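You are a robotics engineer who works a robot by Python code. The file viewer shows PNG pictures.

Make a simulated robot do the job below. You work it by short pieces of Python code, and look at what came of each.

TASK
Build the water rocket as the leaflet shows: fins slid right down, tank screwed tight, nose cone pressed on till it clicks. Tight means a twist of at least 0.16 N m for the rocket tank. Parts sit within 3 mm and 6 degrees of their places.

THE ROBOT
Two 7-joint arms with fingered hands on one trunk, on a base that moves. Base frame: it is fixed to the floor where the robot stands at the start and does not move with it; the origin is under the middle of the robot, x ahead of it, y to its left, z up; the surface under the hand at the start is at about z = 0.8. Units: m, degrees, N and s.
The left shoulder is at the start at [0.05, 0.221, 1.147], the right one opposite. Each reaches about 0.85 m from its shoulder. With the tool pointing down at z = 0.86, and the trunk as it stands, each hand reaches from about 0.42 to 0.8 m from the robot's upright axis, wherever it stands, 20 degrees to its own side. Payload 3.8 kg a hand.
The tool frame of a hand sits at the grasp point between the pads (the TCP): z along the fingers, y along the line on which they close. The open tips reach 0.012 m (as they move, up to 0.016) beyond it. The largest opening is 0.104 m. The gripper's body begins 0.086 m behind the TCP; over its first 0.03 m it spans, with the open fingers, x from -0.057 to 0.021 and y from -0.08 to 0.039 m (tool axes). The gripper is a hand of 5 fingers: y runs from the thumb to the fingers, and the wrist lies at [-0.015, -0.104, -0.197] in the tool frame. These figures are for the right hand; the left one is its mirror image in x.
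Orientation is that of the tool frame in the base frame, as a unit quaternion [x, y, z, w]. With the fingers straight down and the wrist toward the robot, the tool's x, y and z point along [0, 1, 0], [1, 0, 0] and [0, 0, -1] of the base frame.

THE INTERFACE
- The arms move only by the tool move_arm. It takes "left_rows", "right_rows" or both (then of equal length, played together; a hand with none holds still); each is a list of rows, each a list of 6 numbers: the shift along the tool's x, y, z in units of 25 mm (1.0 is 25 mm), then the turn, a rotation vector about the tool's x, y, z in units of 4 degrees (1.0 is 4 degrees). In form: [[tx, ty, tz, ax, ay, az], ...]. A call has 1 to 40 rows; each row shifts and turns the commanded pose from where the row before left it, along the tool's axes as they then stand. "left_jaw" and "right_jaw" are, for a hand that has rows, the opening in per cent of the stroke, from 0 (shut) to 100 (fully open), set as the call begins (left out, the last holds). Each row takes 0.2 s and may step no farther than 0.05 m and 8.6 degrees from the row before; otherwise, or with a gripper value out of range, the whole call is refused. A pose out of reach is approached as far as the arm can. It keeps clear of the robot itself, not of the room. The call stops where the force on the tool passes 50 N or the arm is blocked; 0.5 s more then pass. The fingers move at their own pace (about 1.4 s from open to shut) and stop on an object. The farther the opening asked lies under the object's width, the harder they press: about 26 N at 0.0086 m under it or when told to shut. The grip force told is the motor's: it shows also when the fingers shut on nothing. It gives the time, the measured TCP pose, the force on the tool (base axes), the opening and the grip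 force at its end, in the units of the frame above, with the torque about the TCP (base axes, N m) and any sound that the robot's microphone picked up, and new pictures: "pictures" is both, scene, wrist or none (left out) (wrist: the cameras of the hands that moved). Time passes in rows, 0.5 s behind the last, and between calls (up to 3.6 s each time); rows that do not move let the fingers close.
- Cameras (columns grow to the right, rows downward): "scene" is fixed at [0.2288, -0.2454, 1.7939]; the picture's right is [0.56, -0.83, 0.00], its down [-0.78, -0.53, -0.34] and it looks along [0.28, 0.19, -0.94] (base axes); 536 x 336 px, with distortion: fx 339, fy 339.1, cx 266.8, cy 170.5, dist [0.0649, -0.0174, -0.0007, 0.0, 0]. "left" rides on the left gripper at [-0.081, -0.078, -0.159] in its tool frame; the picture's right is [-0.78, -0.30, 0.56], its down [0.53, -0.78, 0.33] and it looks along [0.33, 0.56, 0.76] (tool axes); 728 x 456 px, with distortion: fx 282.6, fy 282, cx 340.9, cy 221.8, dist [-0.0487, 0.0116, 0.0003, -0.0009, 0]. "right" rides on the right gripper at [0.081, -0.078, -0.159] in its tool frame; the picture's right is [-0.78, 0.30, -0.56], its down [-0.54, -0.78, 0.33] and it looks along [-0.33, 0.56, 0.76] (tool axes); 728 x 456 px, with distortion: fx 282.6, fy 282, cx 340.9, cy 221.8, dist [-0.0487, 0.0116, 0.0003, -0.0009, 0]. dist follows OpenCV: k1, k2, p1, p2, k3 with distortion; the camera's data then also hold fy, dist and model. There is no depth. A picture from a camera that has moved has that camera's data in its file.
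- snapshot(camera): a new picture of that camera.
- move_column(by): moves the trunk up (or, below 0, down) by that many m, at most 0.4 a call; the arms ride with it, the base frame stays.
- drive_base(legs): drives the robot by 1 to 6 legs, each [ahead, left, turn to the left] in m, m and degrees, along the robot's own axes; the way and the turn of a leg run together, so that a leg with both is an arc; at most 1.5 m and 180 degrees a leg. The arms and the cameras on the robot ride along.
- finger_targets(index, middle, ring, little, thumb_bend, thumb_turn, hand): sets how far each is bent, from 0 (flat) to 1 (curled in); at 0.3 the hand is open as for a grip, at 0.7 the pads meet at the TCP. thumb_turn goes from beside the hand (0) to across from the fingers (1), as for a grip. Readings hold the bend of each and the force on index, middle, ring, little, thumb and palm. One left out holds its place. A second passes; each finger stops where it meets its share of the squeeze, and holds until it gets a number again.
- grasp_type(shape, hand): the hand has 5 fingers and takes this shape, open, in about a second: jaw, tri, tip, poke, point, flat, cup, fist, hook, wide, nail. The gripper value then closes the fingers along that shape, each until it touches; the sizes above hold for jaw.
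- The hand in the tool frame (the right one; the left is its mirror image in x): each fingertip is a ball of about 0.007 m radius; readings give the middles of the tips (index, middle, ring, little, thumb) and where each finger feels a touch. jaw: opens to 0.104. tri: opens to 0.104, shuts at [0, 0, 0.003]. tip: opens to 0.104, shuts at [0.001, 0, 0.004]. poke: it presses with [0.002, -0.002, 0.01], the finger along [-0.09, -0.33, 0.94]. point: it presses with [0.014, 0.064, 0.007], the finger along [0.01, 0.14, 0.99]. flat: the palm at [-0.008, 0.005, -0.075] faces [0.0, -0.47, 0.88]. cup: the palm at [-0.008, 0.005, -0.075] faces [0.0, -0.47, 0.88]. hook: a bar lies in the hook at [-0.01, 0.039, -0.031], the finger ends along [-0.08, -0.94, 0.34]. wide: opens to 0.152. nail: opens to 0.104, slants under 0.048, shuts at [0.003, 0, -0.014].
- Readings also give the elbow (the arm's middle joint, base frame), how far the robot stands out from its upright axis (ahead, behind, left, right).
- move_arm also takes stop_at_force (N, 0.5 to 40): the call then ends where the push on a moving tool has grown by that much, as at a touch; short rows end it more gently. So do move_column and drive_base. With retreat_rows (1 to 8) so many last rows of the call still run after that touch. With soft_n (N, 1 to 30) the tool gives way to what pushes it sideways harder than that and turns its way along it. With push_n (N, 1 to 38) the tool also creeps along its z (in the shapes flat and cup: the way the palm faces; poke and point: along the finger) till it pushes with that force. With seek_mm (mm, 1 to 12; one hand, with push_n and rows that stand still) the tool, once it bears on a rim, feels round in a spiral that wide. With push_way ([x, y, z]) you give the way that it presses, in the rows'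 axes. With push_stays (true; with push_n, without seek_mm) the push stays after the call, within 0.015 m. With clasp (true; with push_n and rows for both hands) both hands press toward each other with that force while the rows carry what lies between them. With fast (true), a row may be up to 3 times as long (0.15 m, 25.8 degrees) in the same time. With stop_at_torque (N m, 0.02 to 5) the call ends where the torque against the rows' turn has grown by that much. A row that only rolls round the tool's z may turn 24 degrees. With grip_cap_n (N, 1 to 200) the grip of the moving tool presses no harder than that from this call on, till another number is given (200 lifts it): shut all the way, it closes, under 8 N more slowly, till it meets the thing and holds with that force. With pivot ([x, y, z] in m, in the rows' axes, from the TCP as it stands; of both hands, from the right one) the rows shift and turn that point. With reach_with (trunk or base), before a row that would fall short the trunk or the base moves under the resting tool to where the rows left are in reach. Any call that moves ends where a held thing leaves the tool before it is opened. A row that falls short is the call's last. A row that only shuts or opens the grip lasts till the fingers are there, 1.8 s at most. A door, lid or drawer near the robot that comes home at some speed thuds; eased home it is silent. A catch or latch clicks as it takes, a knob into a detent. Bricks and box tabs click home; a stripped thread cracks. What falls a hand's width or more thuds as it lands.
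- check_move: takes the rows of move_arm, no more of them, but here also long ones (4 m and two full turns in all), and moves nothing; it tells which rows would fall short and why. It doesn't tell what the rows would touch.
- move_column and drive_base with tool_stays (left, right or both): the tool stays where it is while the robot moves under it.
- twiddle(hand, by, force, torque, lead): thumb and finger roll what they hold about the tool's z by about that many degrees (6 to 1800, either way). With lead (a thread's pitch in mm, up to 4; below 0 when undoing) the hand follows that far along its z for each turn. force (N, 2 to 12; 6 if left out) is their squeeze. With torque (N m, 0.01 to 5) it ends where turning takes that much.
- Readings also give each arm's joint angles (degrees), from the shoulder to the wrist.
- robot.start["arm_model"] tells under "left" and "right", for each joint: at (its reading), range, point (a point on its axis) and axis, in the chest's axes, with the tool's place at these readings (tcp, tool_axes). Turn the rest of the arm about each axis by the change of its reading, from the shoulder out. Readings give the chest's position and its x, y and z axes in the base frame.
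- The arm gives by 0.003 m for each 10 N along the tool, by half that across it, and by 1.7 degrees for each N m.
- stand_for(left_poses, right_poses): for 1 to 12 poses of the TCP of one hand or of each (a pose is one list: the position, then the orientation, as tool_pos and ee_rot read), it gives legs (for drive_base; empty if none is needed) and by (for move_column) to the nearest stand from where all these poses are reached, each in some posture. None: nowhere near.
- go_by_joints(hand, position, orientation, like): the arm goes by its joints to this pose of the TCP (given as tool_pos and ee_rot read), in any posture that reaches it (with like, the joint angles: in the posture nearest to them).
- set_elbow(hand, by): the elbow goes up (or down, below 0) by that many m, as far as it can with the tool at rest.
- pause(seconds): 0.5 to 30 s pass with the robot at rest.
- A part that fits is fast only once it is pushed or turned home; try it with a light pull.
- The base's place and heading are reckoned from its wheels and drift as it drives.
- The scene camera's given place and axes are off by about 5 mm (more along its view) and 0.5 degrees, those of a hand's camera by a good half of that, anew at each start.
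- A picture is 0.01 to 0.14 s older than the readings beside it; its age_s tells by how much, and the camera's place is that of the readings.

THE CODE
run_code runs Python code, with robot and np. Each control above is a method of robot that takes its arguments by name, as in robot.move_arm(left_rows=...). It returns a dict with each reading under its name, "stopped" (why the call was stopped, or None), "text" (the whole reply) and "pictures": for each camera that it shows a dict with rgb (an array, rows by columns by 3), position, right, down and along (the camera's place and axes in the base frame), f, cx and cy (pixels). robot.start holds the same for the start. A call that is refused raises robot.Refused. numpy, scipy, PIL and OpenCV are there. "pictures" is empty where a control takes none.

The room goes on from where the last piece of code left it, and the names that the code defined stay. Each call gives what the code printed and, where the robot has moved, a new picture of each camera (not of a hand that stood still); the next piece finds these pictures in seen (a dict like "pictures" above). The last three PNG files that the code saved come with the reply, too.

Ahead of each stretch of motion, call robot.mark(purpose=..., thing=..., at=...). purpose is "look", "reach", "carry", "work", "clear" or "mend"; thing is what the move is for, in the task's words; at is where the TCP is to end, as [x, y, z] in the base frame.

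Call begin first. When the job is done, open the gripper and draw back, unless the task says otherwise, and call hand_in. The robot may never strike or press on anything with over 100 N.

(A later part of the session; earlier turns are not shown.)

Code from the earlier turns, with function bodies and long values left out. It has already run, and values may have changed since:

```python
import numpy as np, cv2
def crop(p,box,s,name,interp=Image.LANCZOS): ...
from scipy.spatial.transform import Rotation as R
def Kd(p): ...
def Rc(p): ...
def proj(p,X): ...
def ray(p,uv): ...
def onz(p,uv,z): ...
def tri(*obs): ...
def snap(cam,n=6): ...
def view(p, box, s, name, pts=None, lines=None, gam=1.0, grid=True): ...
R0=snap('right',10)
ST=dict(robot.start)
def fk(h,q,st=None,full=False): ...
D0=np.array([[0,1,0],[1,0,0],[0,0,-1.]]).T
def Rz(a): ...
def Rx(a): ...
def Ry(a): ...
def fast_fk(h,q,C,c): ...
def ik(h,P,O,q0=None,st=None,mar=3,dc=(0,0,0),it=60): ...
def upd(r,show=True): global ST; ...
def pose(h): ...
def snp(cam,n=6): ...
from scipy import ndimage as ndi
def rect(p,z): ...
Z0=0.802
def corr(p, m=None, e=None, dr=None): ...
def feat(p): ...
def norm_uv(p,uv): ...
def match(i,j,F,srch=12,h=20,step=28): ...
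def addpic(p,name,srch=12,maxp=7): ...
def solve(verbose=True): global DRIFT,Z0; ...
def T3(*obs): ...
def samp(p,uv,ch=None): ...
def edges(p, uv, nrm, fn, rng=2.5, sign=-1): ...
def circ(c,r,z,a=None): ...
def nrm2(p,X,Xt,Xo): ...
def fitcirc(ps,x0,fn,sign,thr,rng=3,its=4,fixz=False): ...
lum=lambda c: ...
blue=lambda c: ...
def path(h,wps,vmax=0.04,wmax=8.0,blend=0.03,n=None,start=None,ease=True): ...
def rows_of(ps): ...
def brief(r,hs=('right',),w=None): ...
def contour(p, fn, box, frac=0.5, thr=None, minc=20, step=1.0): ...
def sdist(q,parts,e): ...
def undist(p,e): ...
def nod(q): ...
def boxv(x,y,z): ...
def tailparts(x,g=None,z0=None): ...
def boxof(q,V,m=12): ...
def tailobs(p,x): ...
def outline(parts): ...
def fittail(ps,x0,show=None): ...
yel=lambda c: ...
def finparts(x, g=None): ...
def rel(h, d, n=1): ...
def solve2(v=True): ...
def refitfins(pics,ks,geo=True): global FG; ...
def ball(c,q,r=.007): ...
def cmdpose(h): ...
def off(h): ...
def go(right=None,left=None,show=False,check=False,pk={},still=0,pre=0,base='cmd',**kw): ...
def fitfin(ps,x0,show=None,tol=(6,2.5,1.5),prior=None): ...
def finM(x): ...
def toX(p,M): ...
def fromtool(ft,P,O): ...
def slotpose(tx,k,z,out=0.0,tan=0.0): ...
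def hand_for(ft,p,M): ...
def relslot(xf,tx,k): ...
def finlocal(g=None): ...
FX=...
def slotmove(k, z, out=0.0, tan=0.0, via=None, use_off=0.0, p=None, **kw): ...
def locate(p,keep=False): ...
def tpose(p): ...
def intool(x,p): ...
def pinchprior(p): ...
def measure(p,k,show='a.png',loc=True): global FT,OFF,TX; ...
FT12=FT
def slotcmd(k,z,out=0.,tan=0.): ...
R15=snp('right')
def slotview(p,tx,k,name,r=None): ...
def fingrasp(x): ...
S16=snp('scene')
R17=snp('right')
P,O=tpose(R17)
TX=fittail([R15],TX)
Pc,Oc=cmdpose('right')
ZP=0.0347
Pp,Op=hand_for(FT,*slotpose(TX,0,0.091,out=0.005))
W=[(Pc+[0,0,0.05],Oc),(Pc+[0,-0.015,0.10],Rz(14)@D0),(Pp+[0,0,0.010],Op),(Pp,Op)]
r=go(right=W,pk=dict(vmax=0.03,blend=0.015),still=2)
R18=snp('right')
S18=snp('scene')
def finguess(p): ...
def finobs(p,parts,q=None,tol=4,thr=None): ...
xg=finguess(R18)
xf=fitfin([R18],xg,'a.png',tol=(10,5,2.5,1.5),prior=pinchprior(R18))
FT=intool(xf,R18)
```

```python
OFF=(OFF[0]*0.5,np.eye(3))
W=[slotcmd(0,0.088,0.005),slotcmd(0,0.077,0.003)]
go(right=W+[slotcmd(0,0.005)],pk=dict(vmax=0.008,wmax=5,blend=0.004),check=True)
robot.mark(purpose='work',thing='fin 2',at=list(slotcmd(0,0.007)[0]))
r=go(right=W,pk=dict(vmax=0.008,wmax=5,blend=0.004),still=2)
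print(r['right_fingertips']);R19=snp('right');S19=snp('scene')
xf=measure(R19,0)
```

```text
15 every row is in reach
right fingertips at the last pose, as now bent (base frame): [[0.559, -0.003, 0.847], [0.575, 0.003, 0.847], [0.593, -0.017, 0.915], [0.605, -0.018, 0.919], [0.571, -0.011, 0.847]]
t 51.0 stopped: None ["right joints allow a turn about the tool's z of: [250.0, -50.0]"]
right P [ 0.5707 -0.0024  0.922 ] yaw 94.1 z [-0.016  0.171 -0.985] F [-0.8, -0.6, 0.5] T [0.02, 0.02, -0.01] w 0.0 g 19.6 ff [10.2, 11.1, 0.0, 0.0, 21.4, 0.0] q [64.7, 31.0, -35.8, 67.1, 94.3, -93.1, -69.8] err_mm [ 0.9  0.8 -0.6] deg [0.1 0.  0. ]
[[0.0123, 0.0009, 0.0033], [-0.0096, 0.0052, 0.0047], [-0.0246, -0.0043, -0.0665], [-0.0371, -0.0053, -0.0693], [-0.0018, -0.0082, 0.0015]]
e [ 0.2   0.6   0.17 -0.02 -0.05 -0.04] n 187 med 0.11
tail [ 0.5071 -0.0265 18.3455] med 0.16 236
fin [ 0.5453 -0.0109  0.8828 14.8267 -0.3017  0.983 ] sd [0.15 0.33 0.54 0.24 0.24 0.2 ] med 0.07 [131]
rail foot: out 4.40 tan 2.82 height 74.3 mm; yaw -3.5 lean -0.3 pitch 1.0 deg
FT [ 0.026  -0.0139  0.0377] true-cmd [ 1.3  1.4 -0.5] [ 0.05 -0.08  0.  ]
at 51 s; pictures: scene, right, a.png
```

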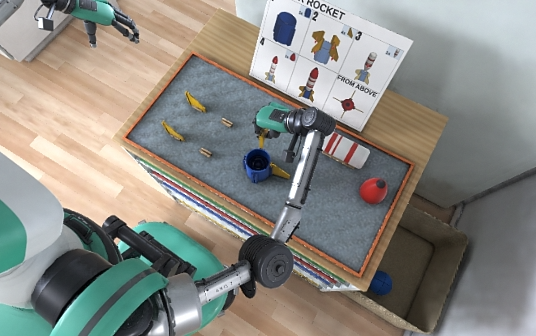

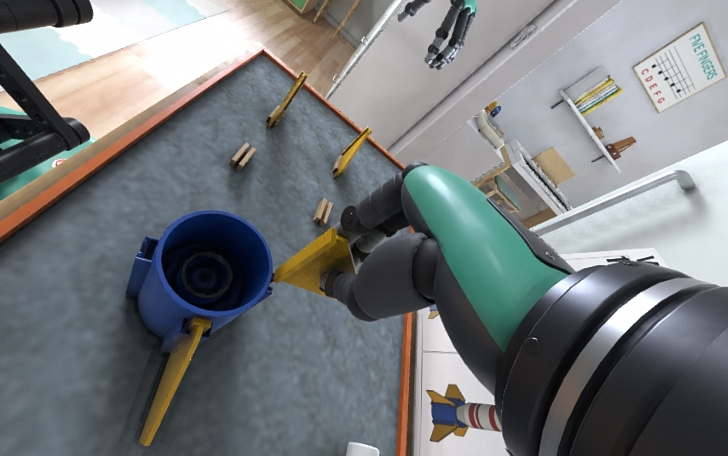

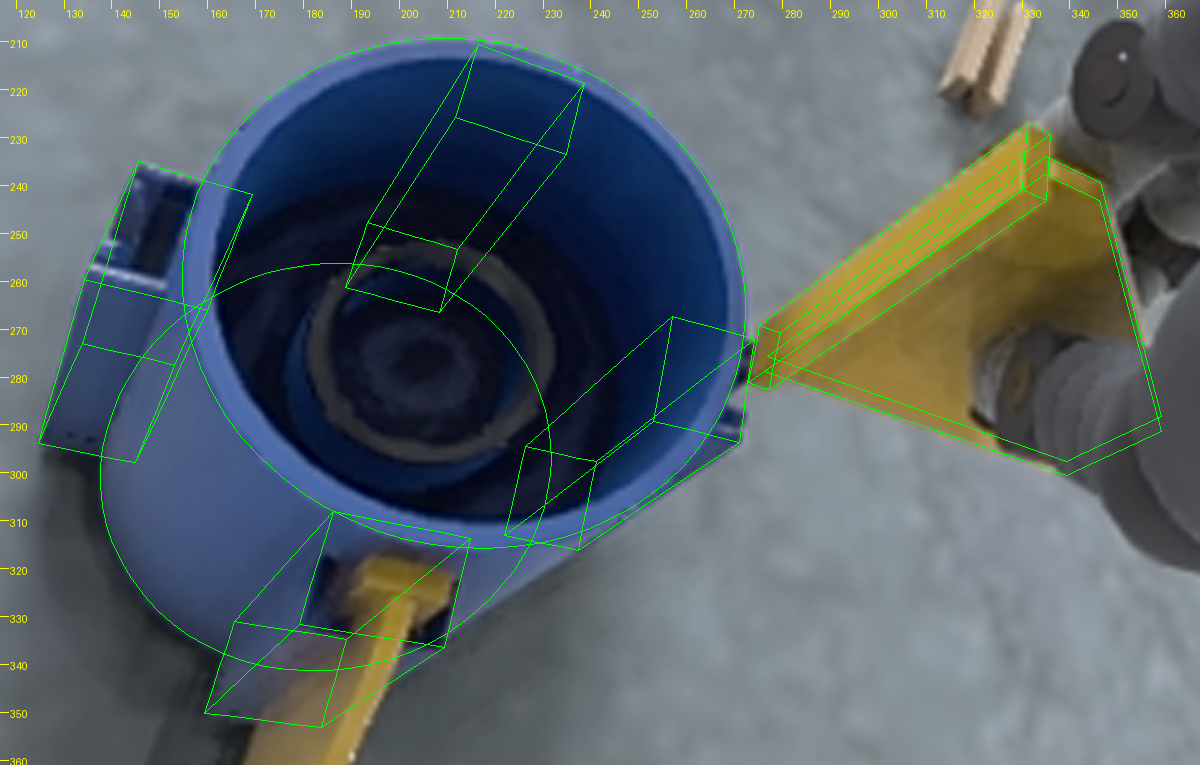

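```python
FT19=FT; tips19=np.array(ST['right_fingertips'])
r=go(right=[slotcmd(0,0.0735,0.0008)],pk=dict(vmax=0.003,wmax=3),still=2)
print(np.array(r['right_fingertips'])-tips19);R20=snp('right')
xf=measure(R20,0); relslot(fromtool(FT19,*tpose(R20)),TX,0)
```

```text
t 52.2 stopped: None ["right joints allow a turn about the tool's z of: [250.0, -50.0]"]
right P [ 0.5664 -0.0051  0.9222] yaw 97.5 z [-0.012  0.181 -0.983] F [-0.6, 0.2, -0.8] T [-0.01, 0.01, -0.03] w 0.0 g 20.4 ff [9.5, 10.1, 0.0, 0.0, 19.5, 0.2] q [64.7, 31.0, -35.6, 66.5, 95.1, -94.8, -73.0] err_mm [ 0.5  0.8 -0.2] deg [ 0.1 -0.  -0.2]
[[-0.0032  0.0035  0.0008]
 [ 0.0022 -0.0009 -0.0012]
 [ 0.      0.      0.    ]
 [ 0.      0.      0.    ]
 [ 0.0023  0.0005  0.0004]]
e [-1.02  1.21 -0.07  0.05 -0.12 -0.1 ] n 185 med 0.12
tail [ 0.5071 -0.0266 18.1782] med 0.12 231
fin [ 0.5423 -0.0106  0.8832  9.7999  1.3497 -2.3283] sd [0.14 0.27 0.41 0.17 0.17 0.14] med 0.08 [143]
rail foot: out 1.59 tan 4.17 height 74.8 mm; yaw -8.4 lean 1.3 pitch -2.3 deg
FT [ 0.0243 -0.0107  0.0372] true-cmd [-0.9  2.2 -0.1] [ 0.24  0.02 -0.23]
rail foot: out -0.72 tan 1.49 height 73.8 mm; yaw -0.1 lean 0.1 pitch -0.1 deg
at 52 s; pictures: scene, right, a.png
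```

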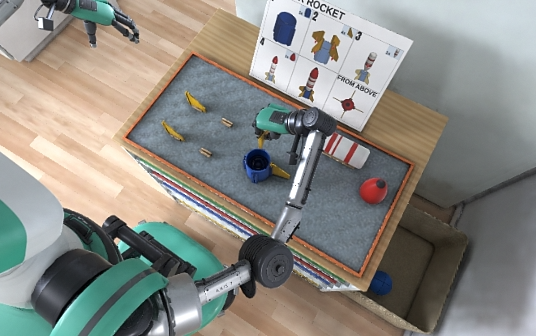

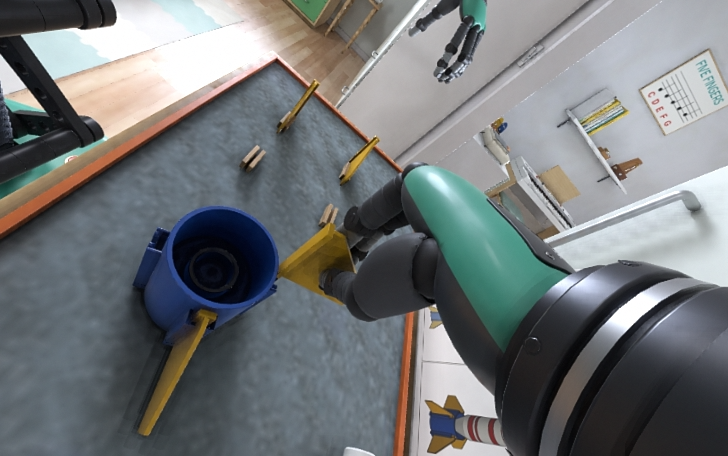

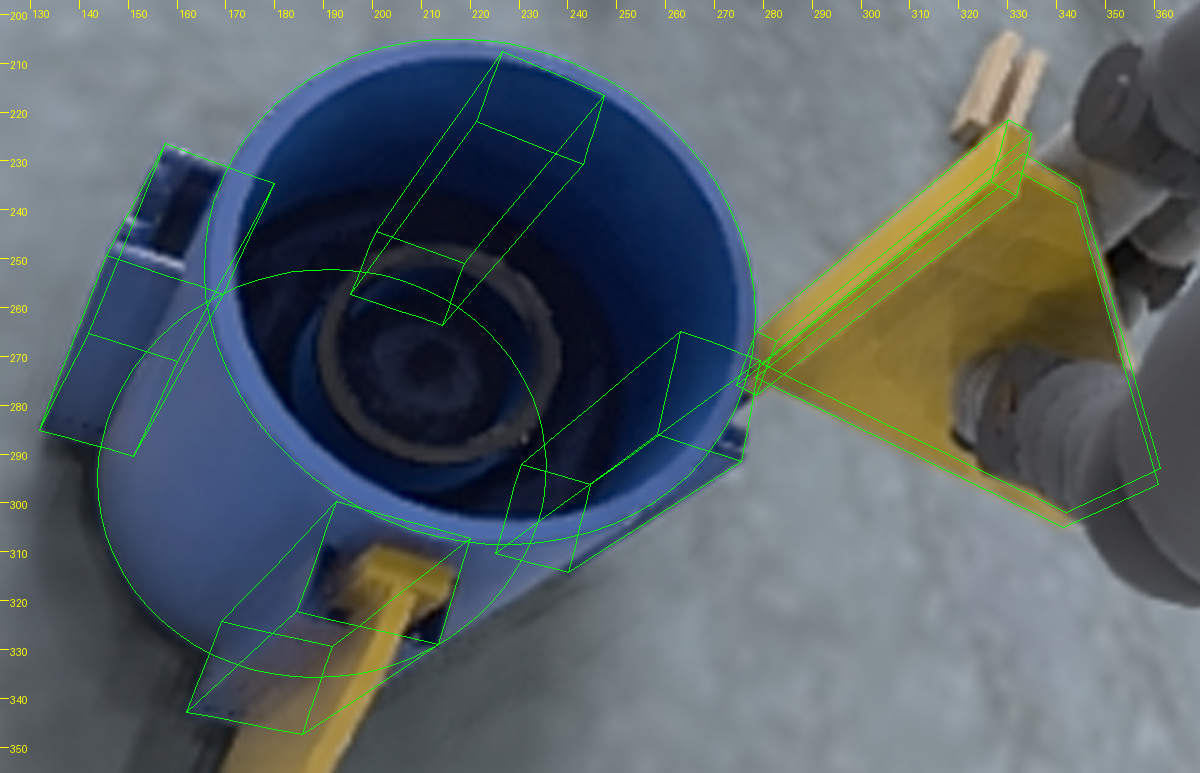

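```python
FT20=FT; tips20=np.array(ST['right_fingertips']); OFF=(OFF[0]*.8,np.eye(3))
r=go(right=[slotcmd(0,0.0735,0.0012)],pk=dict(vmax=0.003,wmax=4),still=2)
print(np.array(r['right_fingertips'])-tips20);R21=snp('right')
xf=measure(R21,0); relslot(fromtool(FT20,*tpose(R21)),TX,0)
```

```text
t 53.5 stopped: None ["right joints allow a turn about the tool's z of: [250.0, -30.0]"]
right P [ 0.567  -0.0044  0.9212] yaw 105.3 z [-0.072  0.143 -0.987] F [0.3, 0.3, 0.4] T [0.03, -0.02, -0.01] w 0.0 g 20.6 ff [11.5, 9.6, 0.0, 0.0, 21.0, 0.0] q [70.5, 26.1, -38.8, 56.1, 94.6, -102.1, -80.3] err_mm [0.  0.7 1.3] deg [-0.1  0.3 -0.1]
[[ 0.0021 -0.0015 -0.0001]
 [ 0.      0.      0.    ]
 [ 0.      0.      0.    ]
 [ 0.      0.      0.    ]
 [ 0.0005  0.0002 -0.0001]]
e [ 0.55  1.06  0.09  0.01 -0.15 -0.04] n 151 med 0.11
tail [ 0.5067 -0.0264 18.0119] med 0.09 206
fin [ 0.541  -0.0138  0.8822 18.6513  0.6114  0.6756] sd [0.11 0.38 0.59 0.16 0.21 0.13] med 0.08 [141]
rail foot: out -0.31 tan 1.29 height 73.8 mm; yaw 0.6 lean 0.6 pitch 0.7 deg
FT [ 0.0272 -0.0092  0.0389] true-cmd [0.7 1.6 1.4] [-0.04  0.11 -0.13]
rail foot: out 2.61 tan -0.54 height 75.1 mm; yaw -0.0 lean 0.0 pitch 0.2 deg
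at 54 s; pictures: scene, right, a.png
```

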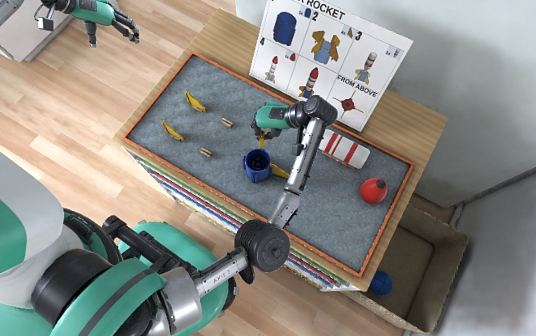

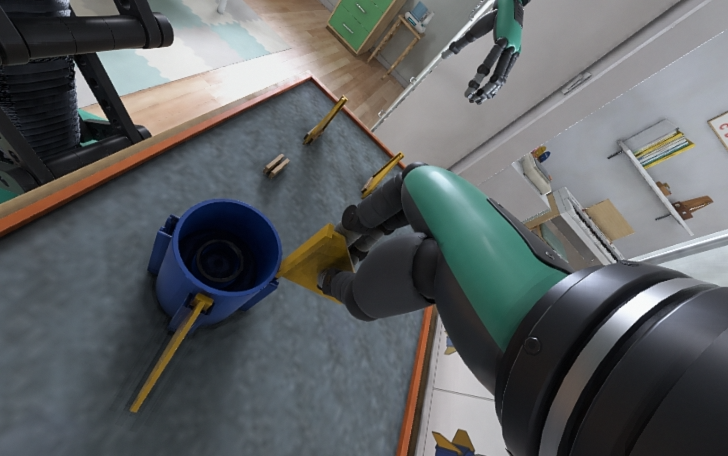

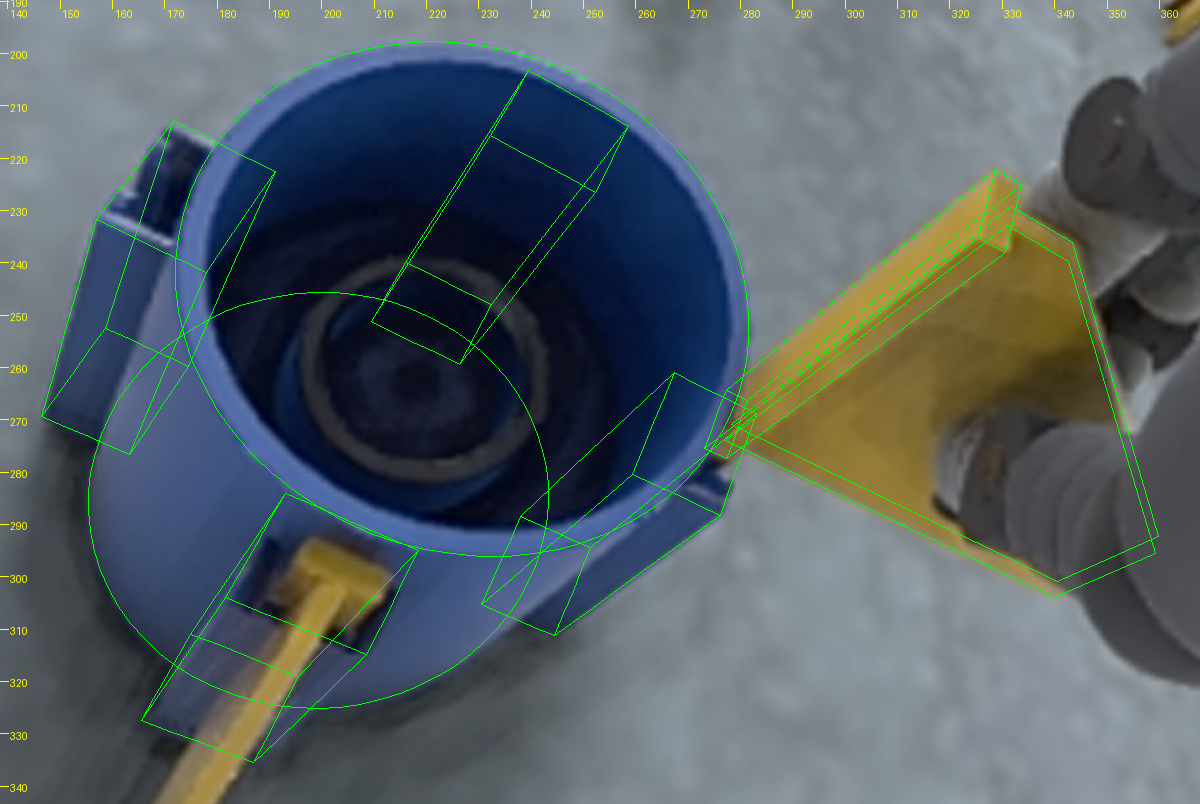

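```python
Pc,Oc=cmdpose('right'); dt=Rz(18)@np.array([0,-0.0009,0])
r=go(right=[(Pc+dt+[0,0,-0.001],Oc),(Pc+dt+[0,0,-0.018],Oc)],pk=dict(vmax=0.003,blend=0),stop_at_force=2.5)
R22=snp('right'); xf=measure(R22,0)
```

```text
t 55.0 stopped: stopped in row 5 (right hand): the force on the tool changed by as much as was asked; the commanded pose now lies on the row's line, as far along as the tool got ["right joints allow a turn about the tool's z of: [250.0, -30.0]", "stopped in row 5 (right hand): the force on the tool changed by as much as was asked; the commanded pose now lies on the row's line, as far along as the tool got"]
right P [ 0.5667 -0.004   0.9149] yaw 105.3 z [-0.073  0.141 -0.987] F [-0.1, 0.5, 1.0] T [-0.01, 0.01, -0.03] w 0.0 g 19.9 ff [11.1, 8.9, 0.0, 0.0, 20.1, 0.1] q [70.2, 25.9, -38.8, 55.7, 94.3, -101.9, -80.8] err_mm [-0.5  1.8 13. ] deg [-0.2  0.4 -0.1]
e [-0.16  1.43  0.59  0.05 -0.1  -0.08] n 149 med 0.13
tail [ 0.5065 -0.0263 18.6675] med 0.09 192
fin [ 0.5405 -0.0114  0.8781 13.6132  1.3326  1.4472] sd [0.11 0.27 0.39 0.14 0.15 0.1 ] med 0.06 [149]
rail foot: out 0.15 tan 3.19 height 69.6 mm; yaw -5.1 lean 1.3 pitch 1.4 deg
FT [ 0.0263 -0.0075  0.0376] true-cmd [-0.6  2.9  0.1] [-0.22  0.21 -0.22]
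at 55 s; pictures: scene, right, a.png
```

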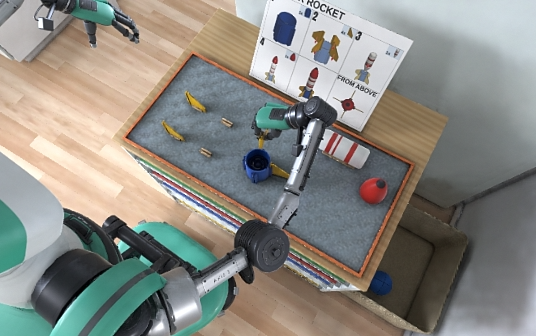

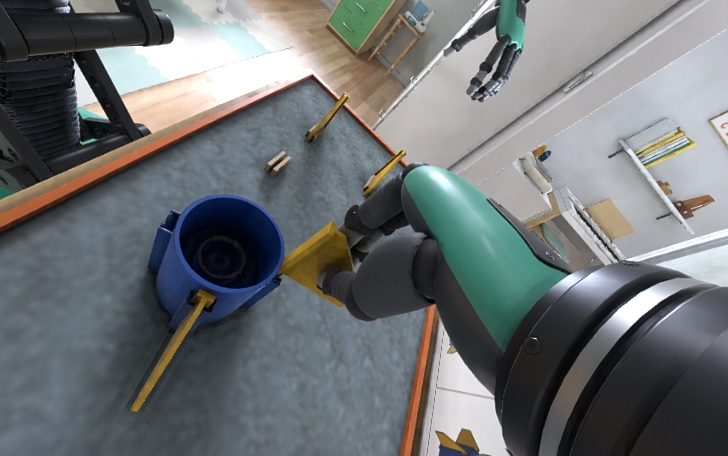

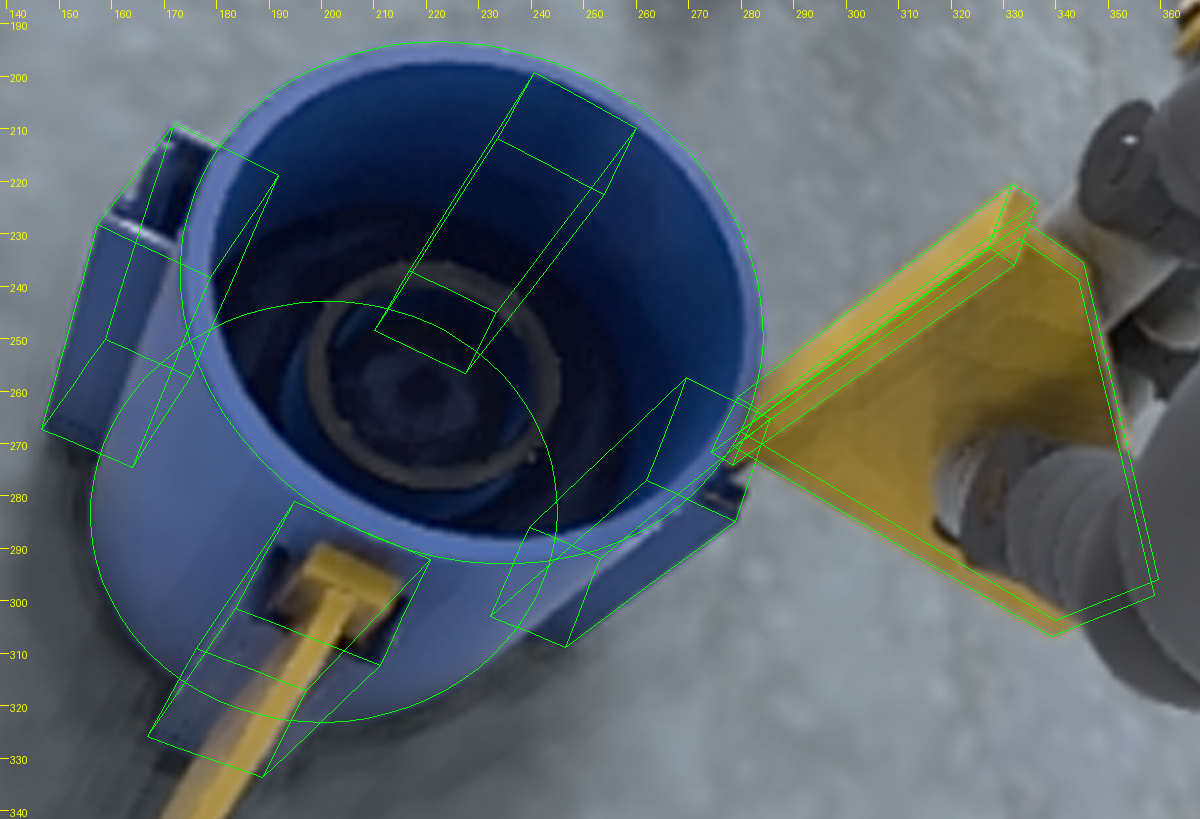

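```python
robot.mark(purpose='mend',thing='fin 2',at=list(slotcmd(0,0.072)[0]))
FT22=FT; tips22=np.array(ST['right_fingertips']); OFF=(OFF[0],np.eye(3))
Pc,Oc=cmdpose('right')
r=go(right=[(Pc+[0,0,0.003],Oc),slotcmd(0,0.073,0.0005,0.0)],pk=dict(vmax=0.003,wmax=3,blend=0.001),still=1)
print(np.array(r['right_fingertips'])-tips22);R23=snp('right')
xf=measure(R23,0); relslot(fromtool(FT22,*tpose(R23)),TX,0)
```

```text
t 56.2 stopped: None ["right joints allow a turn about the tool's z of: [260.0, -30.0]"]
right P [ 0.567  -0.0079  0.9189] yaw 110.3 z [-0.054  0.12  -0.991] F [0.0, 0.5, -0.4] T [0.03, 0.0, -0.05] w 0.0 g 19.5 ff [11.1, 8.9, 0.1, 0.0, 20.0, 0.0] q [71.6, 25.1, -39.8, 54.6, 93.5, -104.3, -84.9] err_mm [ 0.6 -2.3 -0.5] deg [-0.1  0.1 -0.2]
[[0. 0. 0.]
 [0. 0. 0.]
 [0. 0. 0.]
 [0. 0. 0.]
 [0. 0. 0.]]
e [ 0.66  0.41  0.19  0.02 -0.17 -0.09] n 151 med 0.14
tail [ 0.5063 -0.0263 18.3618] med 0.09 197
fin [ 0.5415 -0.016   0.8808 17.9961  0.4133 -0.866 ] sd [0.1  0.27 0.4  0.13 0.17 0.1 ] med 0.05 [140]
rail foot: out -0.11 tan -1.29 height 72.3 mm; yaw -0.4 lean 0.4 pitch -0.9 deg
FT [ 0.0272 -0.0039  0.0383] true-cmd [ 1.2 -1.9 -0.1] [-0.02  0.01 -0.22]
rail foot: out 0.97 tan -4.91 height 72.6 mm; yaw 0.0 lean -0.1 pitch -0.1 deg
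at 56 s; pictures: scene, right, a.png
```

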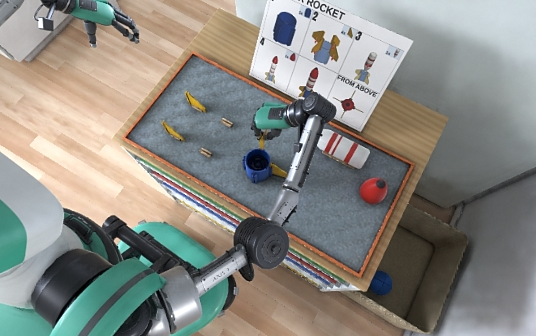

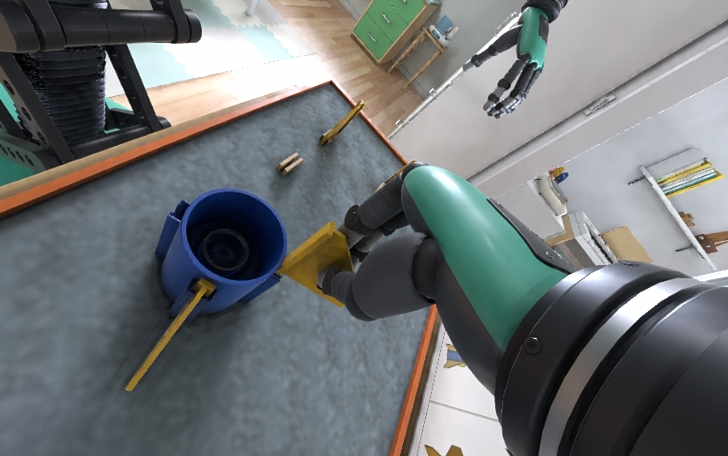

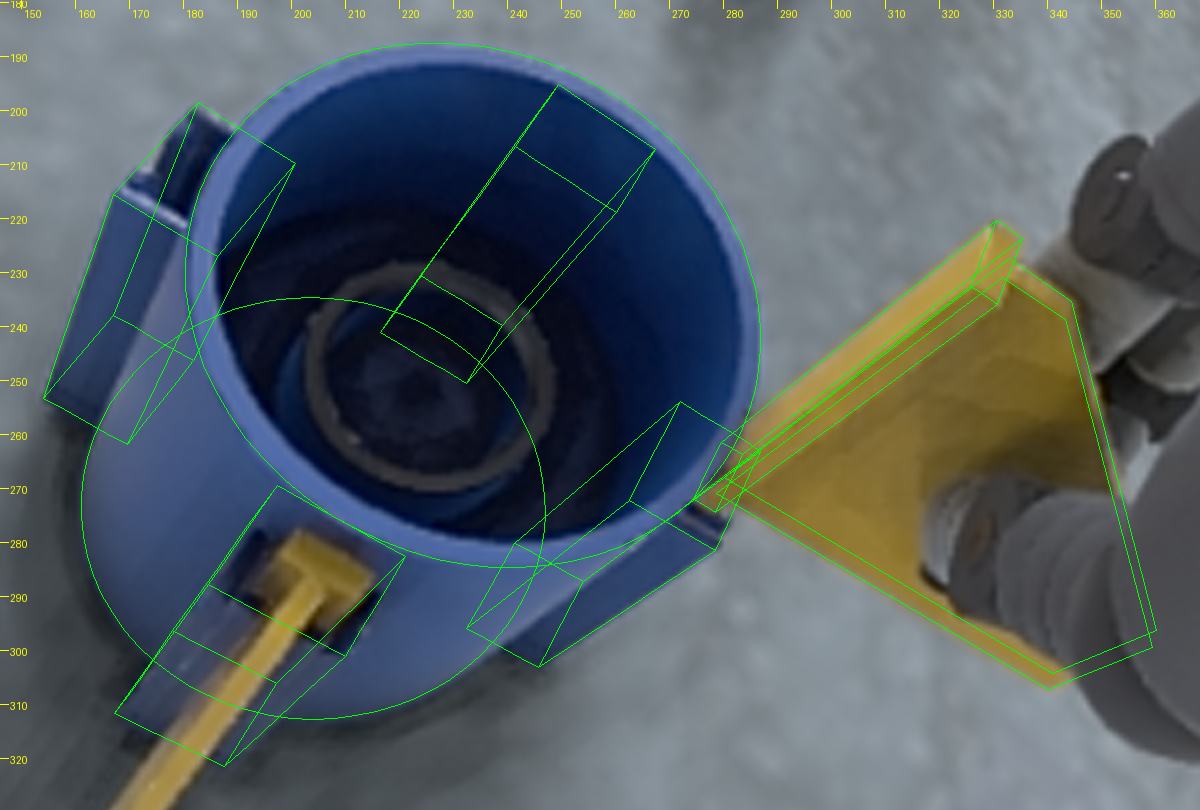

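```python
for nm in ['R0','R2','R3','R4','R6','R8','R9','R10','R11','R12','R13','R14','R15','R16','R17','R18','R19','R20','R21','R22','R23']:
    p=globals()[nm]; print(nm,(p['O'].T@(p['position']-p['P'])*1000).round(1),np.degrees(R.from_matrix((R0['O'].T@Rc(R0).T).T@(p['O'].T@Rc(p).T)).as_rotvec()).round(2))
print(r['pictures'].keys(), seen['right']['position'],R23['position'])
```

```text
R0 [  81.5  -78.3 -160. ] [0. 0. 0.]
R2 [  79.1  -78.2 -160.9] [ 0.18 -0.1  -0.05]
R3 [  78.5  -78.4 -160.2] [-0.06 -0.1   0.2 ]
R4 [  82.   -78.4 -158.6] [0.07 0.1  0.19]
R6 [  79.8  -77.1 -159.8] [-0.05  0.05  0.11]
R8 [  81.4  -78.3 -158.5] [ 0.04 -0.05 -0.12]
R9 [  80.4  -78.9 -161.6] [-0.05 -0.14 -0.04]
R10 [  81.3  -78.2 -158.1] [ 0.01 -0.    0.09]
R11 [  80.8  -79.1 -159.5] [ 0.14 -0.19  0.03]
R12 [  80.4  -78.3 -161. ] [ 0.05 -0.1  -0.04]
R13 [  79.7  -77.8 -160.8] [ 0.03 -0.06  0.06]
R14 [  81.9  -76.9 -159.2] [-0.07  0.02  0.13]
R15 [  81.7  -78.5 -160.7] [0.02 0.14 0.11]
R16 [  81.6  -79.1 -160.3] [0.08 0.   0.01]
R17 [  80.2  -77.5 -157.9] [ 0.11 -0.13 -0.03]
R18 [  81.4  -80.7 -158.4] [ 0.06 -0.03  0.09]
R19 [  80.9  -80.4 -159.8] [ 0.09  0.04 -0.1 ]
R20 [  79.1  -80.6 -160.3] [-0.1  -0.08  0.  ]
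R21 [  80.8  -79.7 -159.5] [ 0.04 -0.11  0.04]
R22 [  80.2  -81.  -160.4] [ 0.02 -0.   -0.02]
R23 [  81.1  -76.9 -159.1] [-0.03 -0.04  0.08]
dict_keys([]) [ 0.526  -0.1267  1.0672] [ 0.526  -0.1267  1.0672]
at 56 s; pictures: none, as the robot has not moved
```

```python
names=['R0','R1','R2','R3','R4','R5','R6','R7','R8','R9','R10','R11','R12','R13','R14','R15','R16','R17','R18','R19','R20','R21','R22','R23']
MR=R.from_matrix([globals()[n]['O'].T@Rc(globals()[n]).T for n in names]).mean().as_matrix(); MP=np.array([0.0808,-0.0783,-0.1594])
def fixp(p):
    p['O']=Rc(p).T@MR.T; p['P']=p['position']-p['O']@MP
for n in names: fixp(globals()[n])
def snp(cam,n=6):
    p=snap(cam,n); p['cam']=cam
    if cam!='scene': p['P'],p['O']=pose(cam)
    if cam=='right': fixp(p)
    return p
for nm in ['R20','R21','R22','R23']:
    p=globals()[nm]; xf=fitfin([p],fromtool(FT,*tpose(p)),tol=(8,4,2,1.5),prior=pinchprior(p)); tx=fittail([p],TX); relslot(xf,tx,0); print(nm,intool(xf,p)[0],tpose(p)[0])
xf=measure(R23,0,loc=False)
```

```text
fin [ 0.5422 -0.011   0.8838  9.7305  1.5588 -2.4399] sd [0.13 0.25 0.37 0.16 0.16 0.14] med 0.08 [142]
tail [ 0.5071 -0.0266 18.1791] med 0.12 231
rail foot: out 1.37 tan 3.87 height 75.4 mm; yaw -8.4 lean 1.6 pitch -2.4 deg
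R20 [ 0.0263 -0.0081  0.0373] [ 0.5676 -0.0064  0.9224]
fin [ 0.5409 -0.0144  0.8832 18.5914  0.9328  0.5366] sd [0.1  0.25 0.39 0.17 0.16 0.13] med 0.08 [140]
tail [ 0.5067 -0.0264 18.0121] med 0.09 206
rail foot: out -0.59 tan 0.75 height 74.8 mm; yaw 0.6 lean 0.9 pitch 0.5 deg
R21 [ 0.0273 -0.0081  0.0378] [ 0.5677 -0.0048  0.921 ]
fin [ 0.5404 -0.0119  0.8788 13.6341  1.5648  1.4126] sd [0.1  0.24 0.33 0.14 0.14 0.1 ] med 0.06 [148]
tail [ 0.5065 -0.0263 18.6681] med 0.09 192
rail foot: out -0.11 tan 2.77 height 70.3 mm; yaw -5.0 lean 1.6 pitch 1.4 deg
R22 [ 0.0274 -0.0052  0.0378] [ 0.5681 -0.005   0.9161]
fin [ 0.5416 -0.0158  0.8805 17.9847  0.3266 -0.8592] sd [0.1  0.25 0.35 0.13 0.15 0.1 ] med 0.05 [140]
tail [ 0.5063 -0.0263 18.3609] med 0.09 197
rail foot: out -0.02 tan -1.13 height 72.0 mm; yaw -0.4 lean 0.3 pitch -0.9 deg
R23 [ 0.0269 -0.0051  0.0382] [ 0.567  -0.0064  0.9189]
tail [ 0.5063 -0.0263 18.3609] med 0.09 197
fin [ 0.5415 -0.0158  0.8805 17.9917  0.3193 -0.852 ] sd [0.1  0.25 0.36 0.13 0.15 0.1 ] med 0.06 [141]
rail foot: out -0.02 tan -1.13 height 72.0 mm; yaw -0.4 lean 0.3 pitch -0.9 deg
FT [ 0.0269 -0.005   0.0382] true-cmd [ 0.6 -0.8 -0.3] [-0.05  0.01 -0.28]
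at 56 s; pictures: scene, a.png
```

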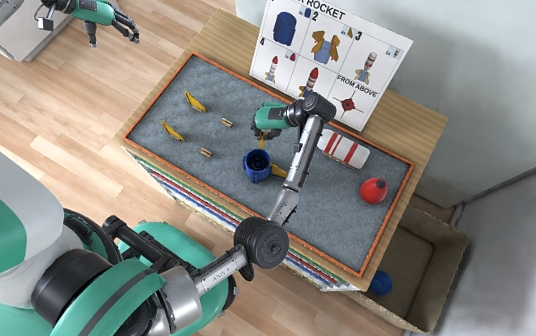

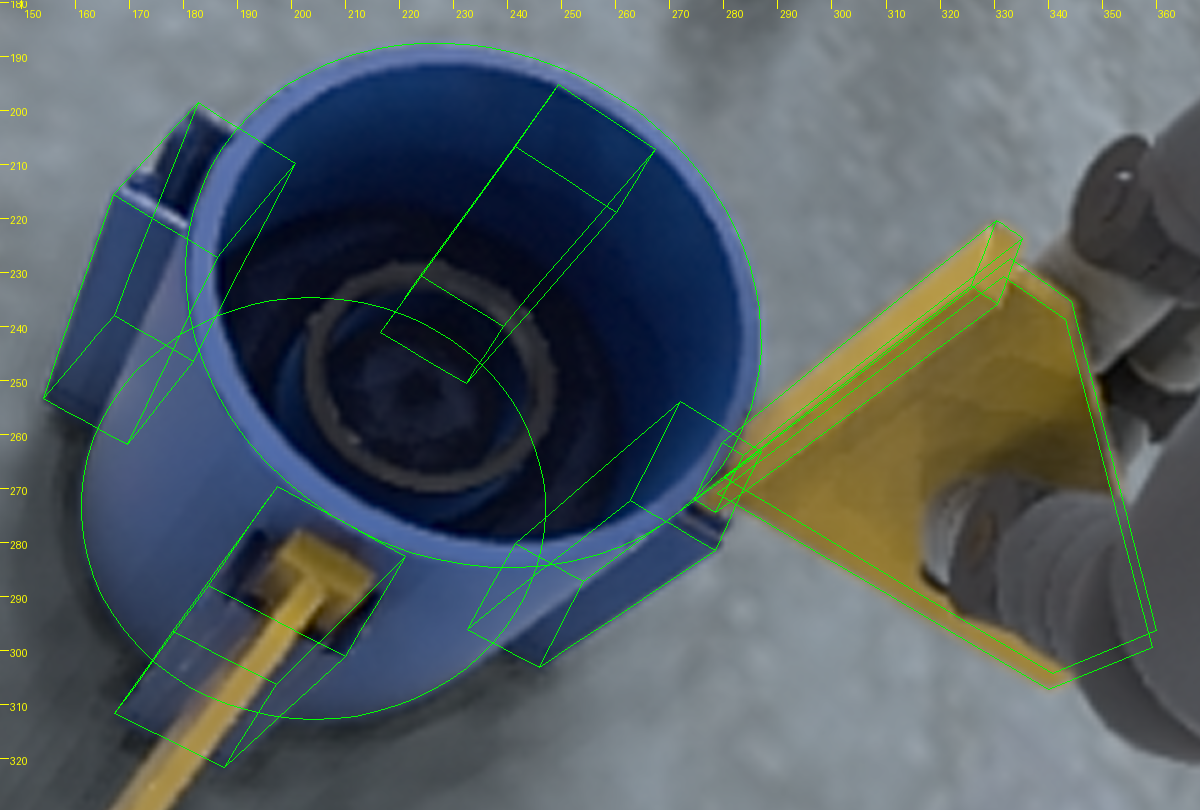

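```python
robot.mark(purpose='work',thing='fin 2',at=list(slotcmd(0,0.007)[0]))
Pc,Oc=cmdpose('right'); dt=Rz(18)@np.array([0,0.0008,0])
r=go(right=[(Pc+dt+[0,0,-0.0005],Oc),(Pc+dt+[0,0,-0.014],Oc)],pk=dict(vmax=0.002,blend=0),stop_at_force=2.5)
R24=snp('right'); xf=measure(R24,0)
```

```text
t 58.5 stopped: None ["right joints allow a turn about the tool's z of: [260.0, -30.0]"]
right P [ 0.5666 -0.0055  0.9058] yaw 110.3 z [-0.054  0.12  -0.991] F [-0.5, -0.4, -0.5] T [-0.02, -0.02, 0.02] w 0.0 g 20.3 ff [10.6, 8.2, 0.0, 0.0, 18.9, 0.0] q [70.5, 25.1, -39.9, 54.5, 93.0, -103.3, -85.9] err_mm [ 0.4 -0.7  0.6] deg [-0.   0.2 -0.1]
e [ 0.51  0.57  0.12  0.01 -0.18 -0.09] n 142 med 0.13
tail [ 0.5056 -0.0257 19.7576] med 0.1 213
fin [ 0.5398 -0.0134  0.868  14.2746  0.6117 -0.6506] sd [0.14 0.28 0.39 0.16 0.16 0.12] med 0.06 [134]
rail foot: out -0.48 tan 0.10 height 59.6 mm; yaw -5.5 lean 0.6 pitch -0.7 deg
FT [ 0.0274 -0.0031  0.038 ] true-cmd [ 0.2 -1.   0.9] [-0.11  0.   -0.22]
at 59 s; pictures: scene, right, a.png
```

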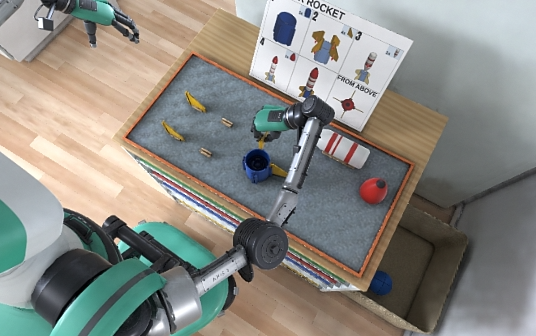

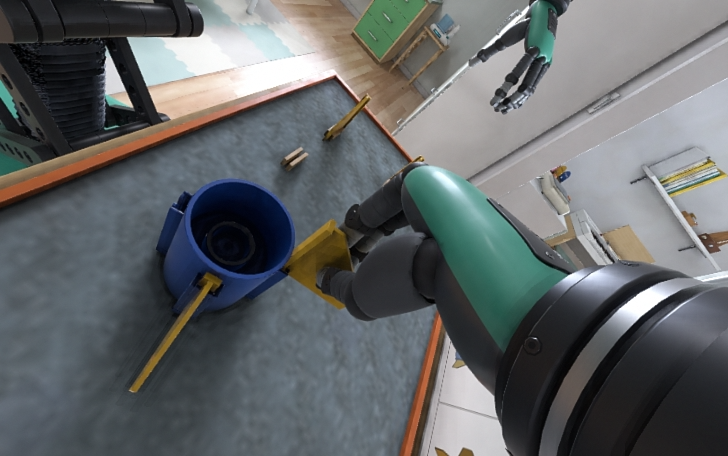

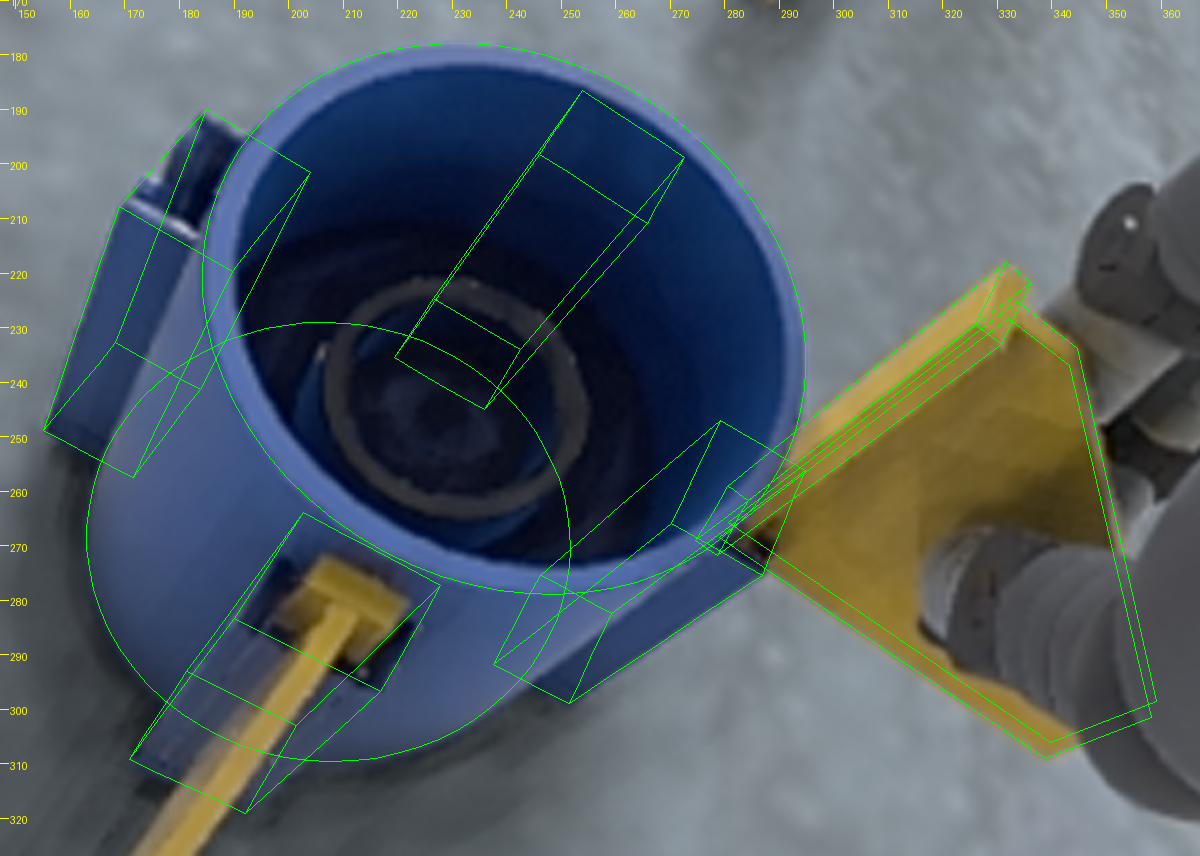

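```python
Pc,Oc=cmdpose('right'); FT24=FT
r=go(right=[(Pc+[0.0005,0.001,-0.058],Oc)],pk=dict(vmax=0.004,blend=0),stop_at_force=5)
R25=snp('right'); locate(R25); TX=fittail([R25],TX,'a.png'); relslot(fromtool(FT24,*tpose(R25)),TX,0)
```

```text
t 62.2 stopped: stopped in row 16 (right hand): the force on the tool changed by as much as was asked; the commanded pose now lies on the row's line, as far along as the tool got ["right joints allow a turn about the tool's z of: [170.0, -30.0]", "stopped in row 16 (right hand): the force on the tool changed by as much as was asked; the commanded pose now lies on the row's line, as far along as the tool got"]
right P [ 0.5653 -0.0046  0.8539] yaw 110.3 z [-0.056  0.12  -0.991] F [-0.3, -0.3, 1.7] T [-0.02, 0.03, 0.01] w 0.0 g 20.4 ff [11.8, 8.0, 0.1, 0.0, 20.3, 0.0] q [67.3, 23.4, -40.7, 50.3, 90.6, -100.0, -91.4] err_mm [-1.4 -1.1  6.8] deg [-0.1  0.3 -0.1]
e [ 0.36  1.24 -0.35  0.01  0.04 -0.01] n 109 med 0.13
tail [ 0.5041 -0.0208 16.5936] med 0.13 206
rail foot: out -0.10 tan -2.43 height 7.9 mm; yaw -2.4 lean 0.6 pitch -0.6 deg
at 62 s; pictures: scene, right, a.png
```

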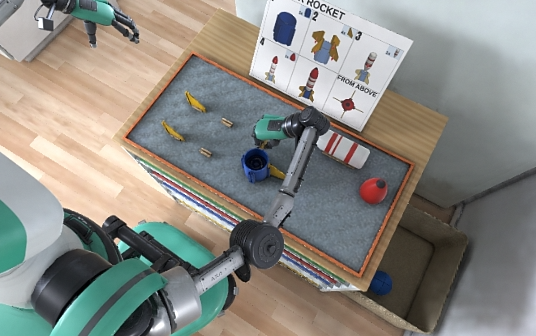

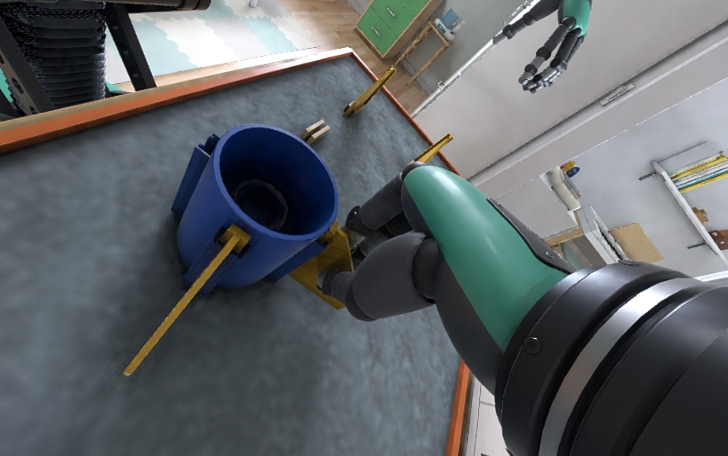

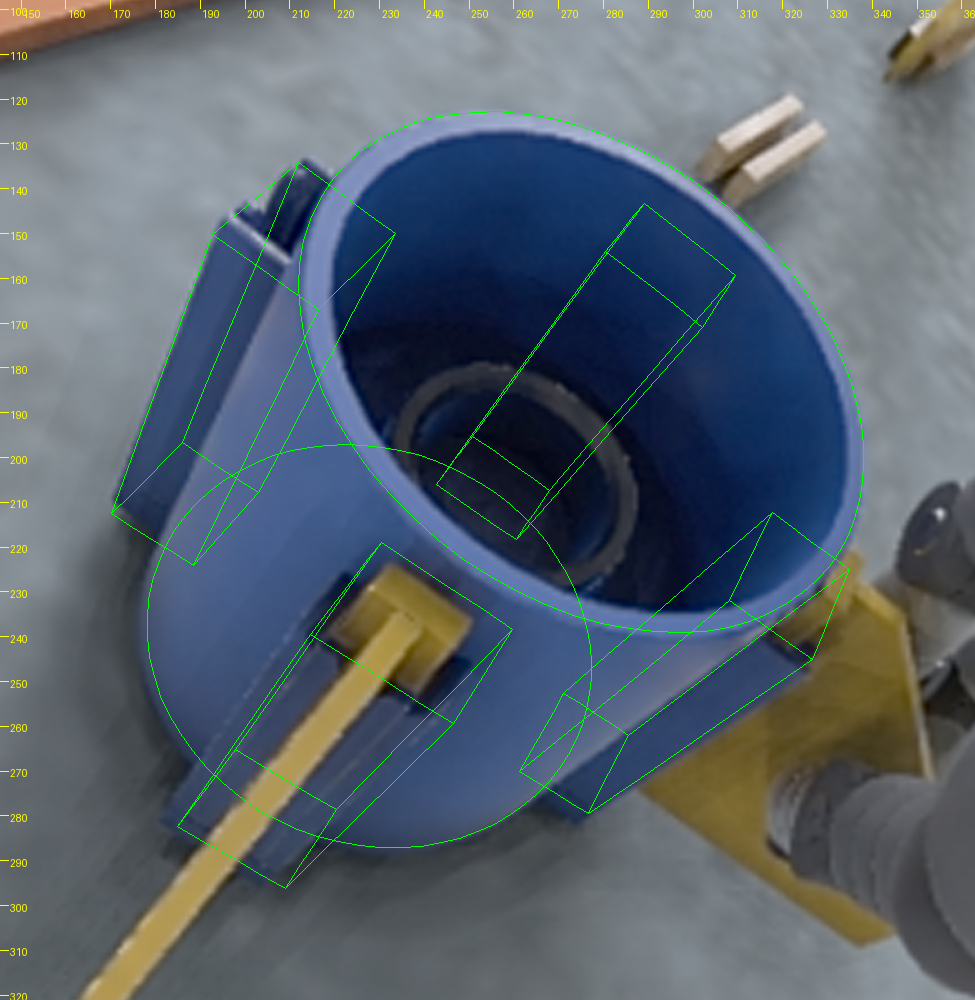

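```python
Pg,Og=fingrasp(FX[0]); Pc,Oc=cmdpose('right')
robot.mark(purpose='reach',thing='fin 3',at=list(Pg))
W=[(Pc+[0,0,0.07],Oc),(Pg+[0.01,-0.03,0.088],Og),(Pg+[0,0,0.05],Og),(Pg,Og)]
r=go(right=W,right_jaw=30,pre=2,still=1,pk=dict(vmax=0.028,blend=0.015))
R26=snp('right'); S26=snp('scene'); locate(R26,keep=True); x=fitfin([R26],FX[0],'a.png',prior=lambda y:np.array([(y[2]-Z0)*3000,y[5],y[4],y[3]+86.3]*3)); print(intool(x,R26)[0],(tpose(R26)[0]-Pg)*1000)
```

```text
t 68.4 stopped: None ["right joints allow a turn about the tool's z of: [100.0, -180.0]"]
right P [0.4556 0.2522 0.844 ] yaw 3.7 z [-0.003  0.003 -1.   ] F [0.0, -0.2, 0.6] T [0.01, -0.02, -0.01] w 0.0318 g 0.1 ff [0.0, 0.0, 0.0, 0.1, 0.0, 0.1] q [61.3, 8.8, -74.1, 101.7, 18.9, -95.5, 73.2] err_mm [ 1.5 -0.2 -2. ] deg [0.2 0.2 0.1]
e [-0.27 -1.65  0.5  -0.05  0.08  0.11] n 98 med 0.06
fin [  0.4527   0.2804   0.8085 -87.6553   0.0154   0.1156] sd [0.1  0.06 0.06 0.24 0.09 0.08] med 0.15 [149]
[ 0.0283 -0.0004  0.0367] [ 0.9701 -0.2626 -0.8097]
at 68 s; pictures: scene, right, a.png
```

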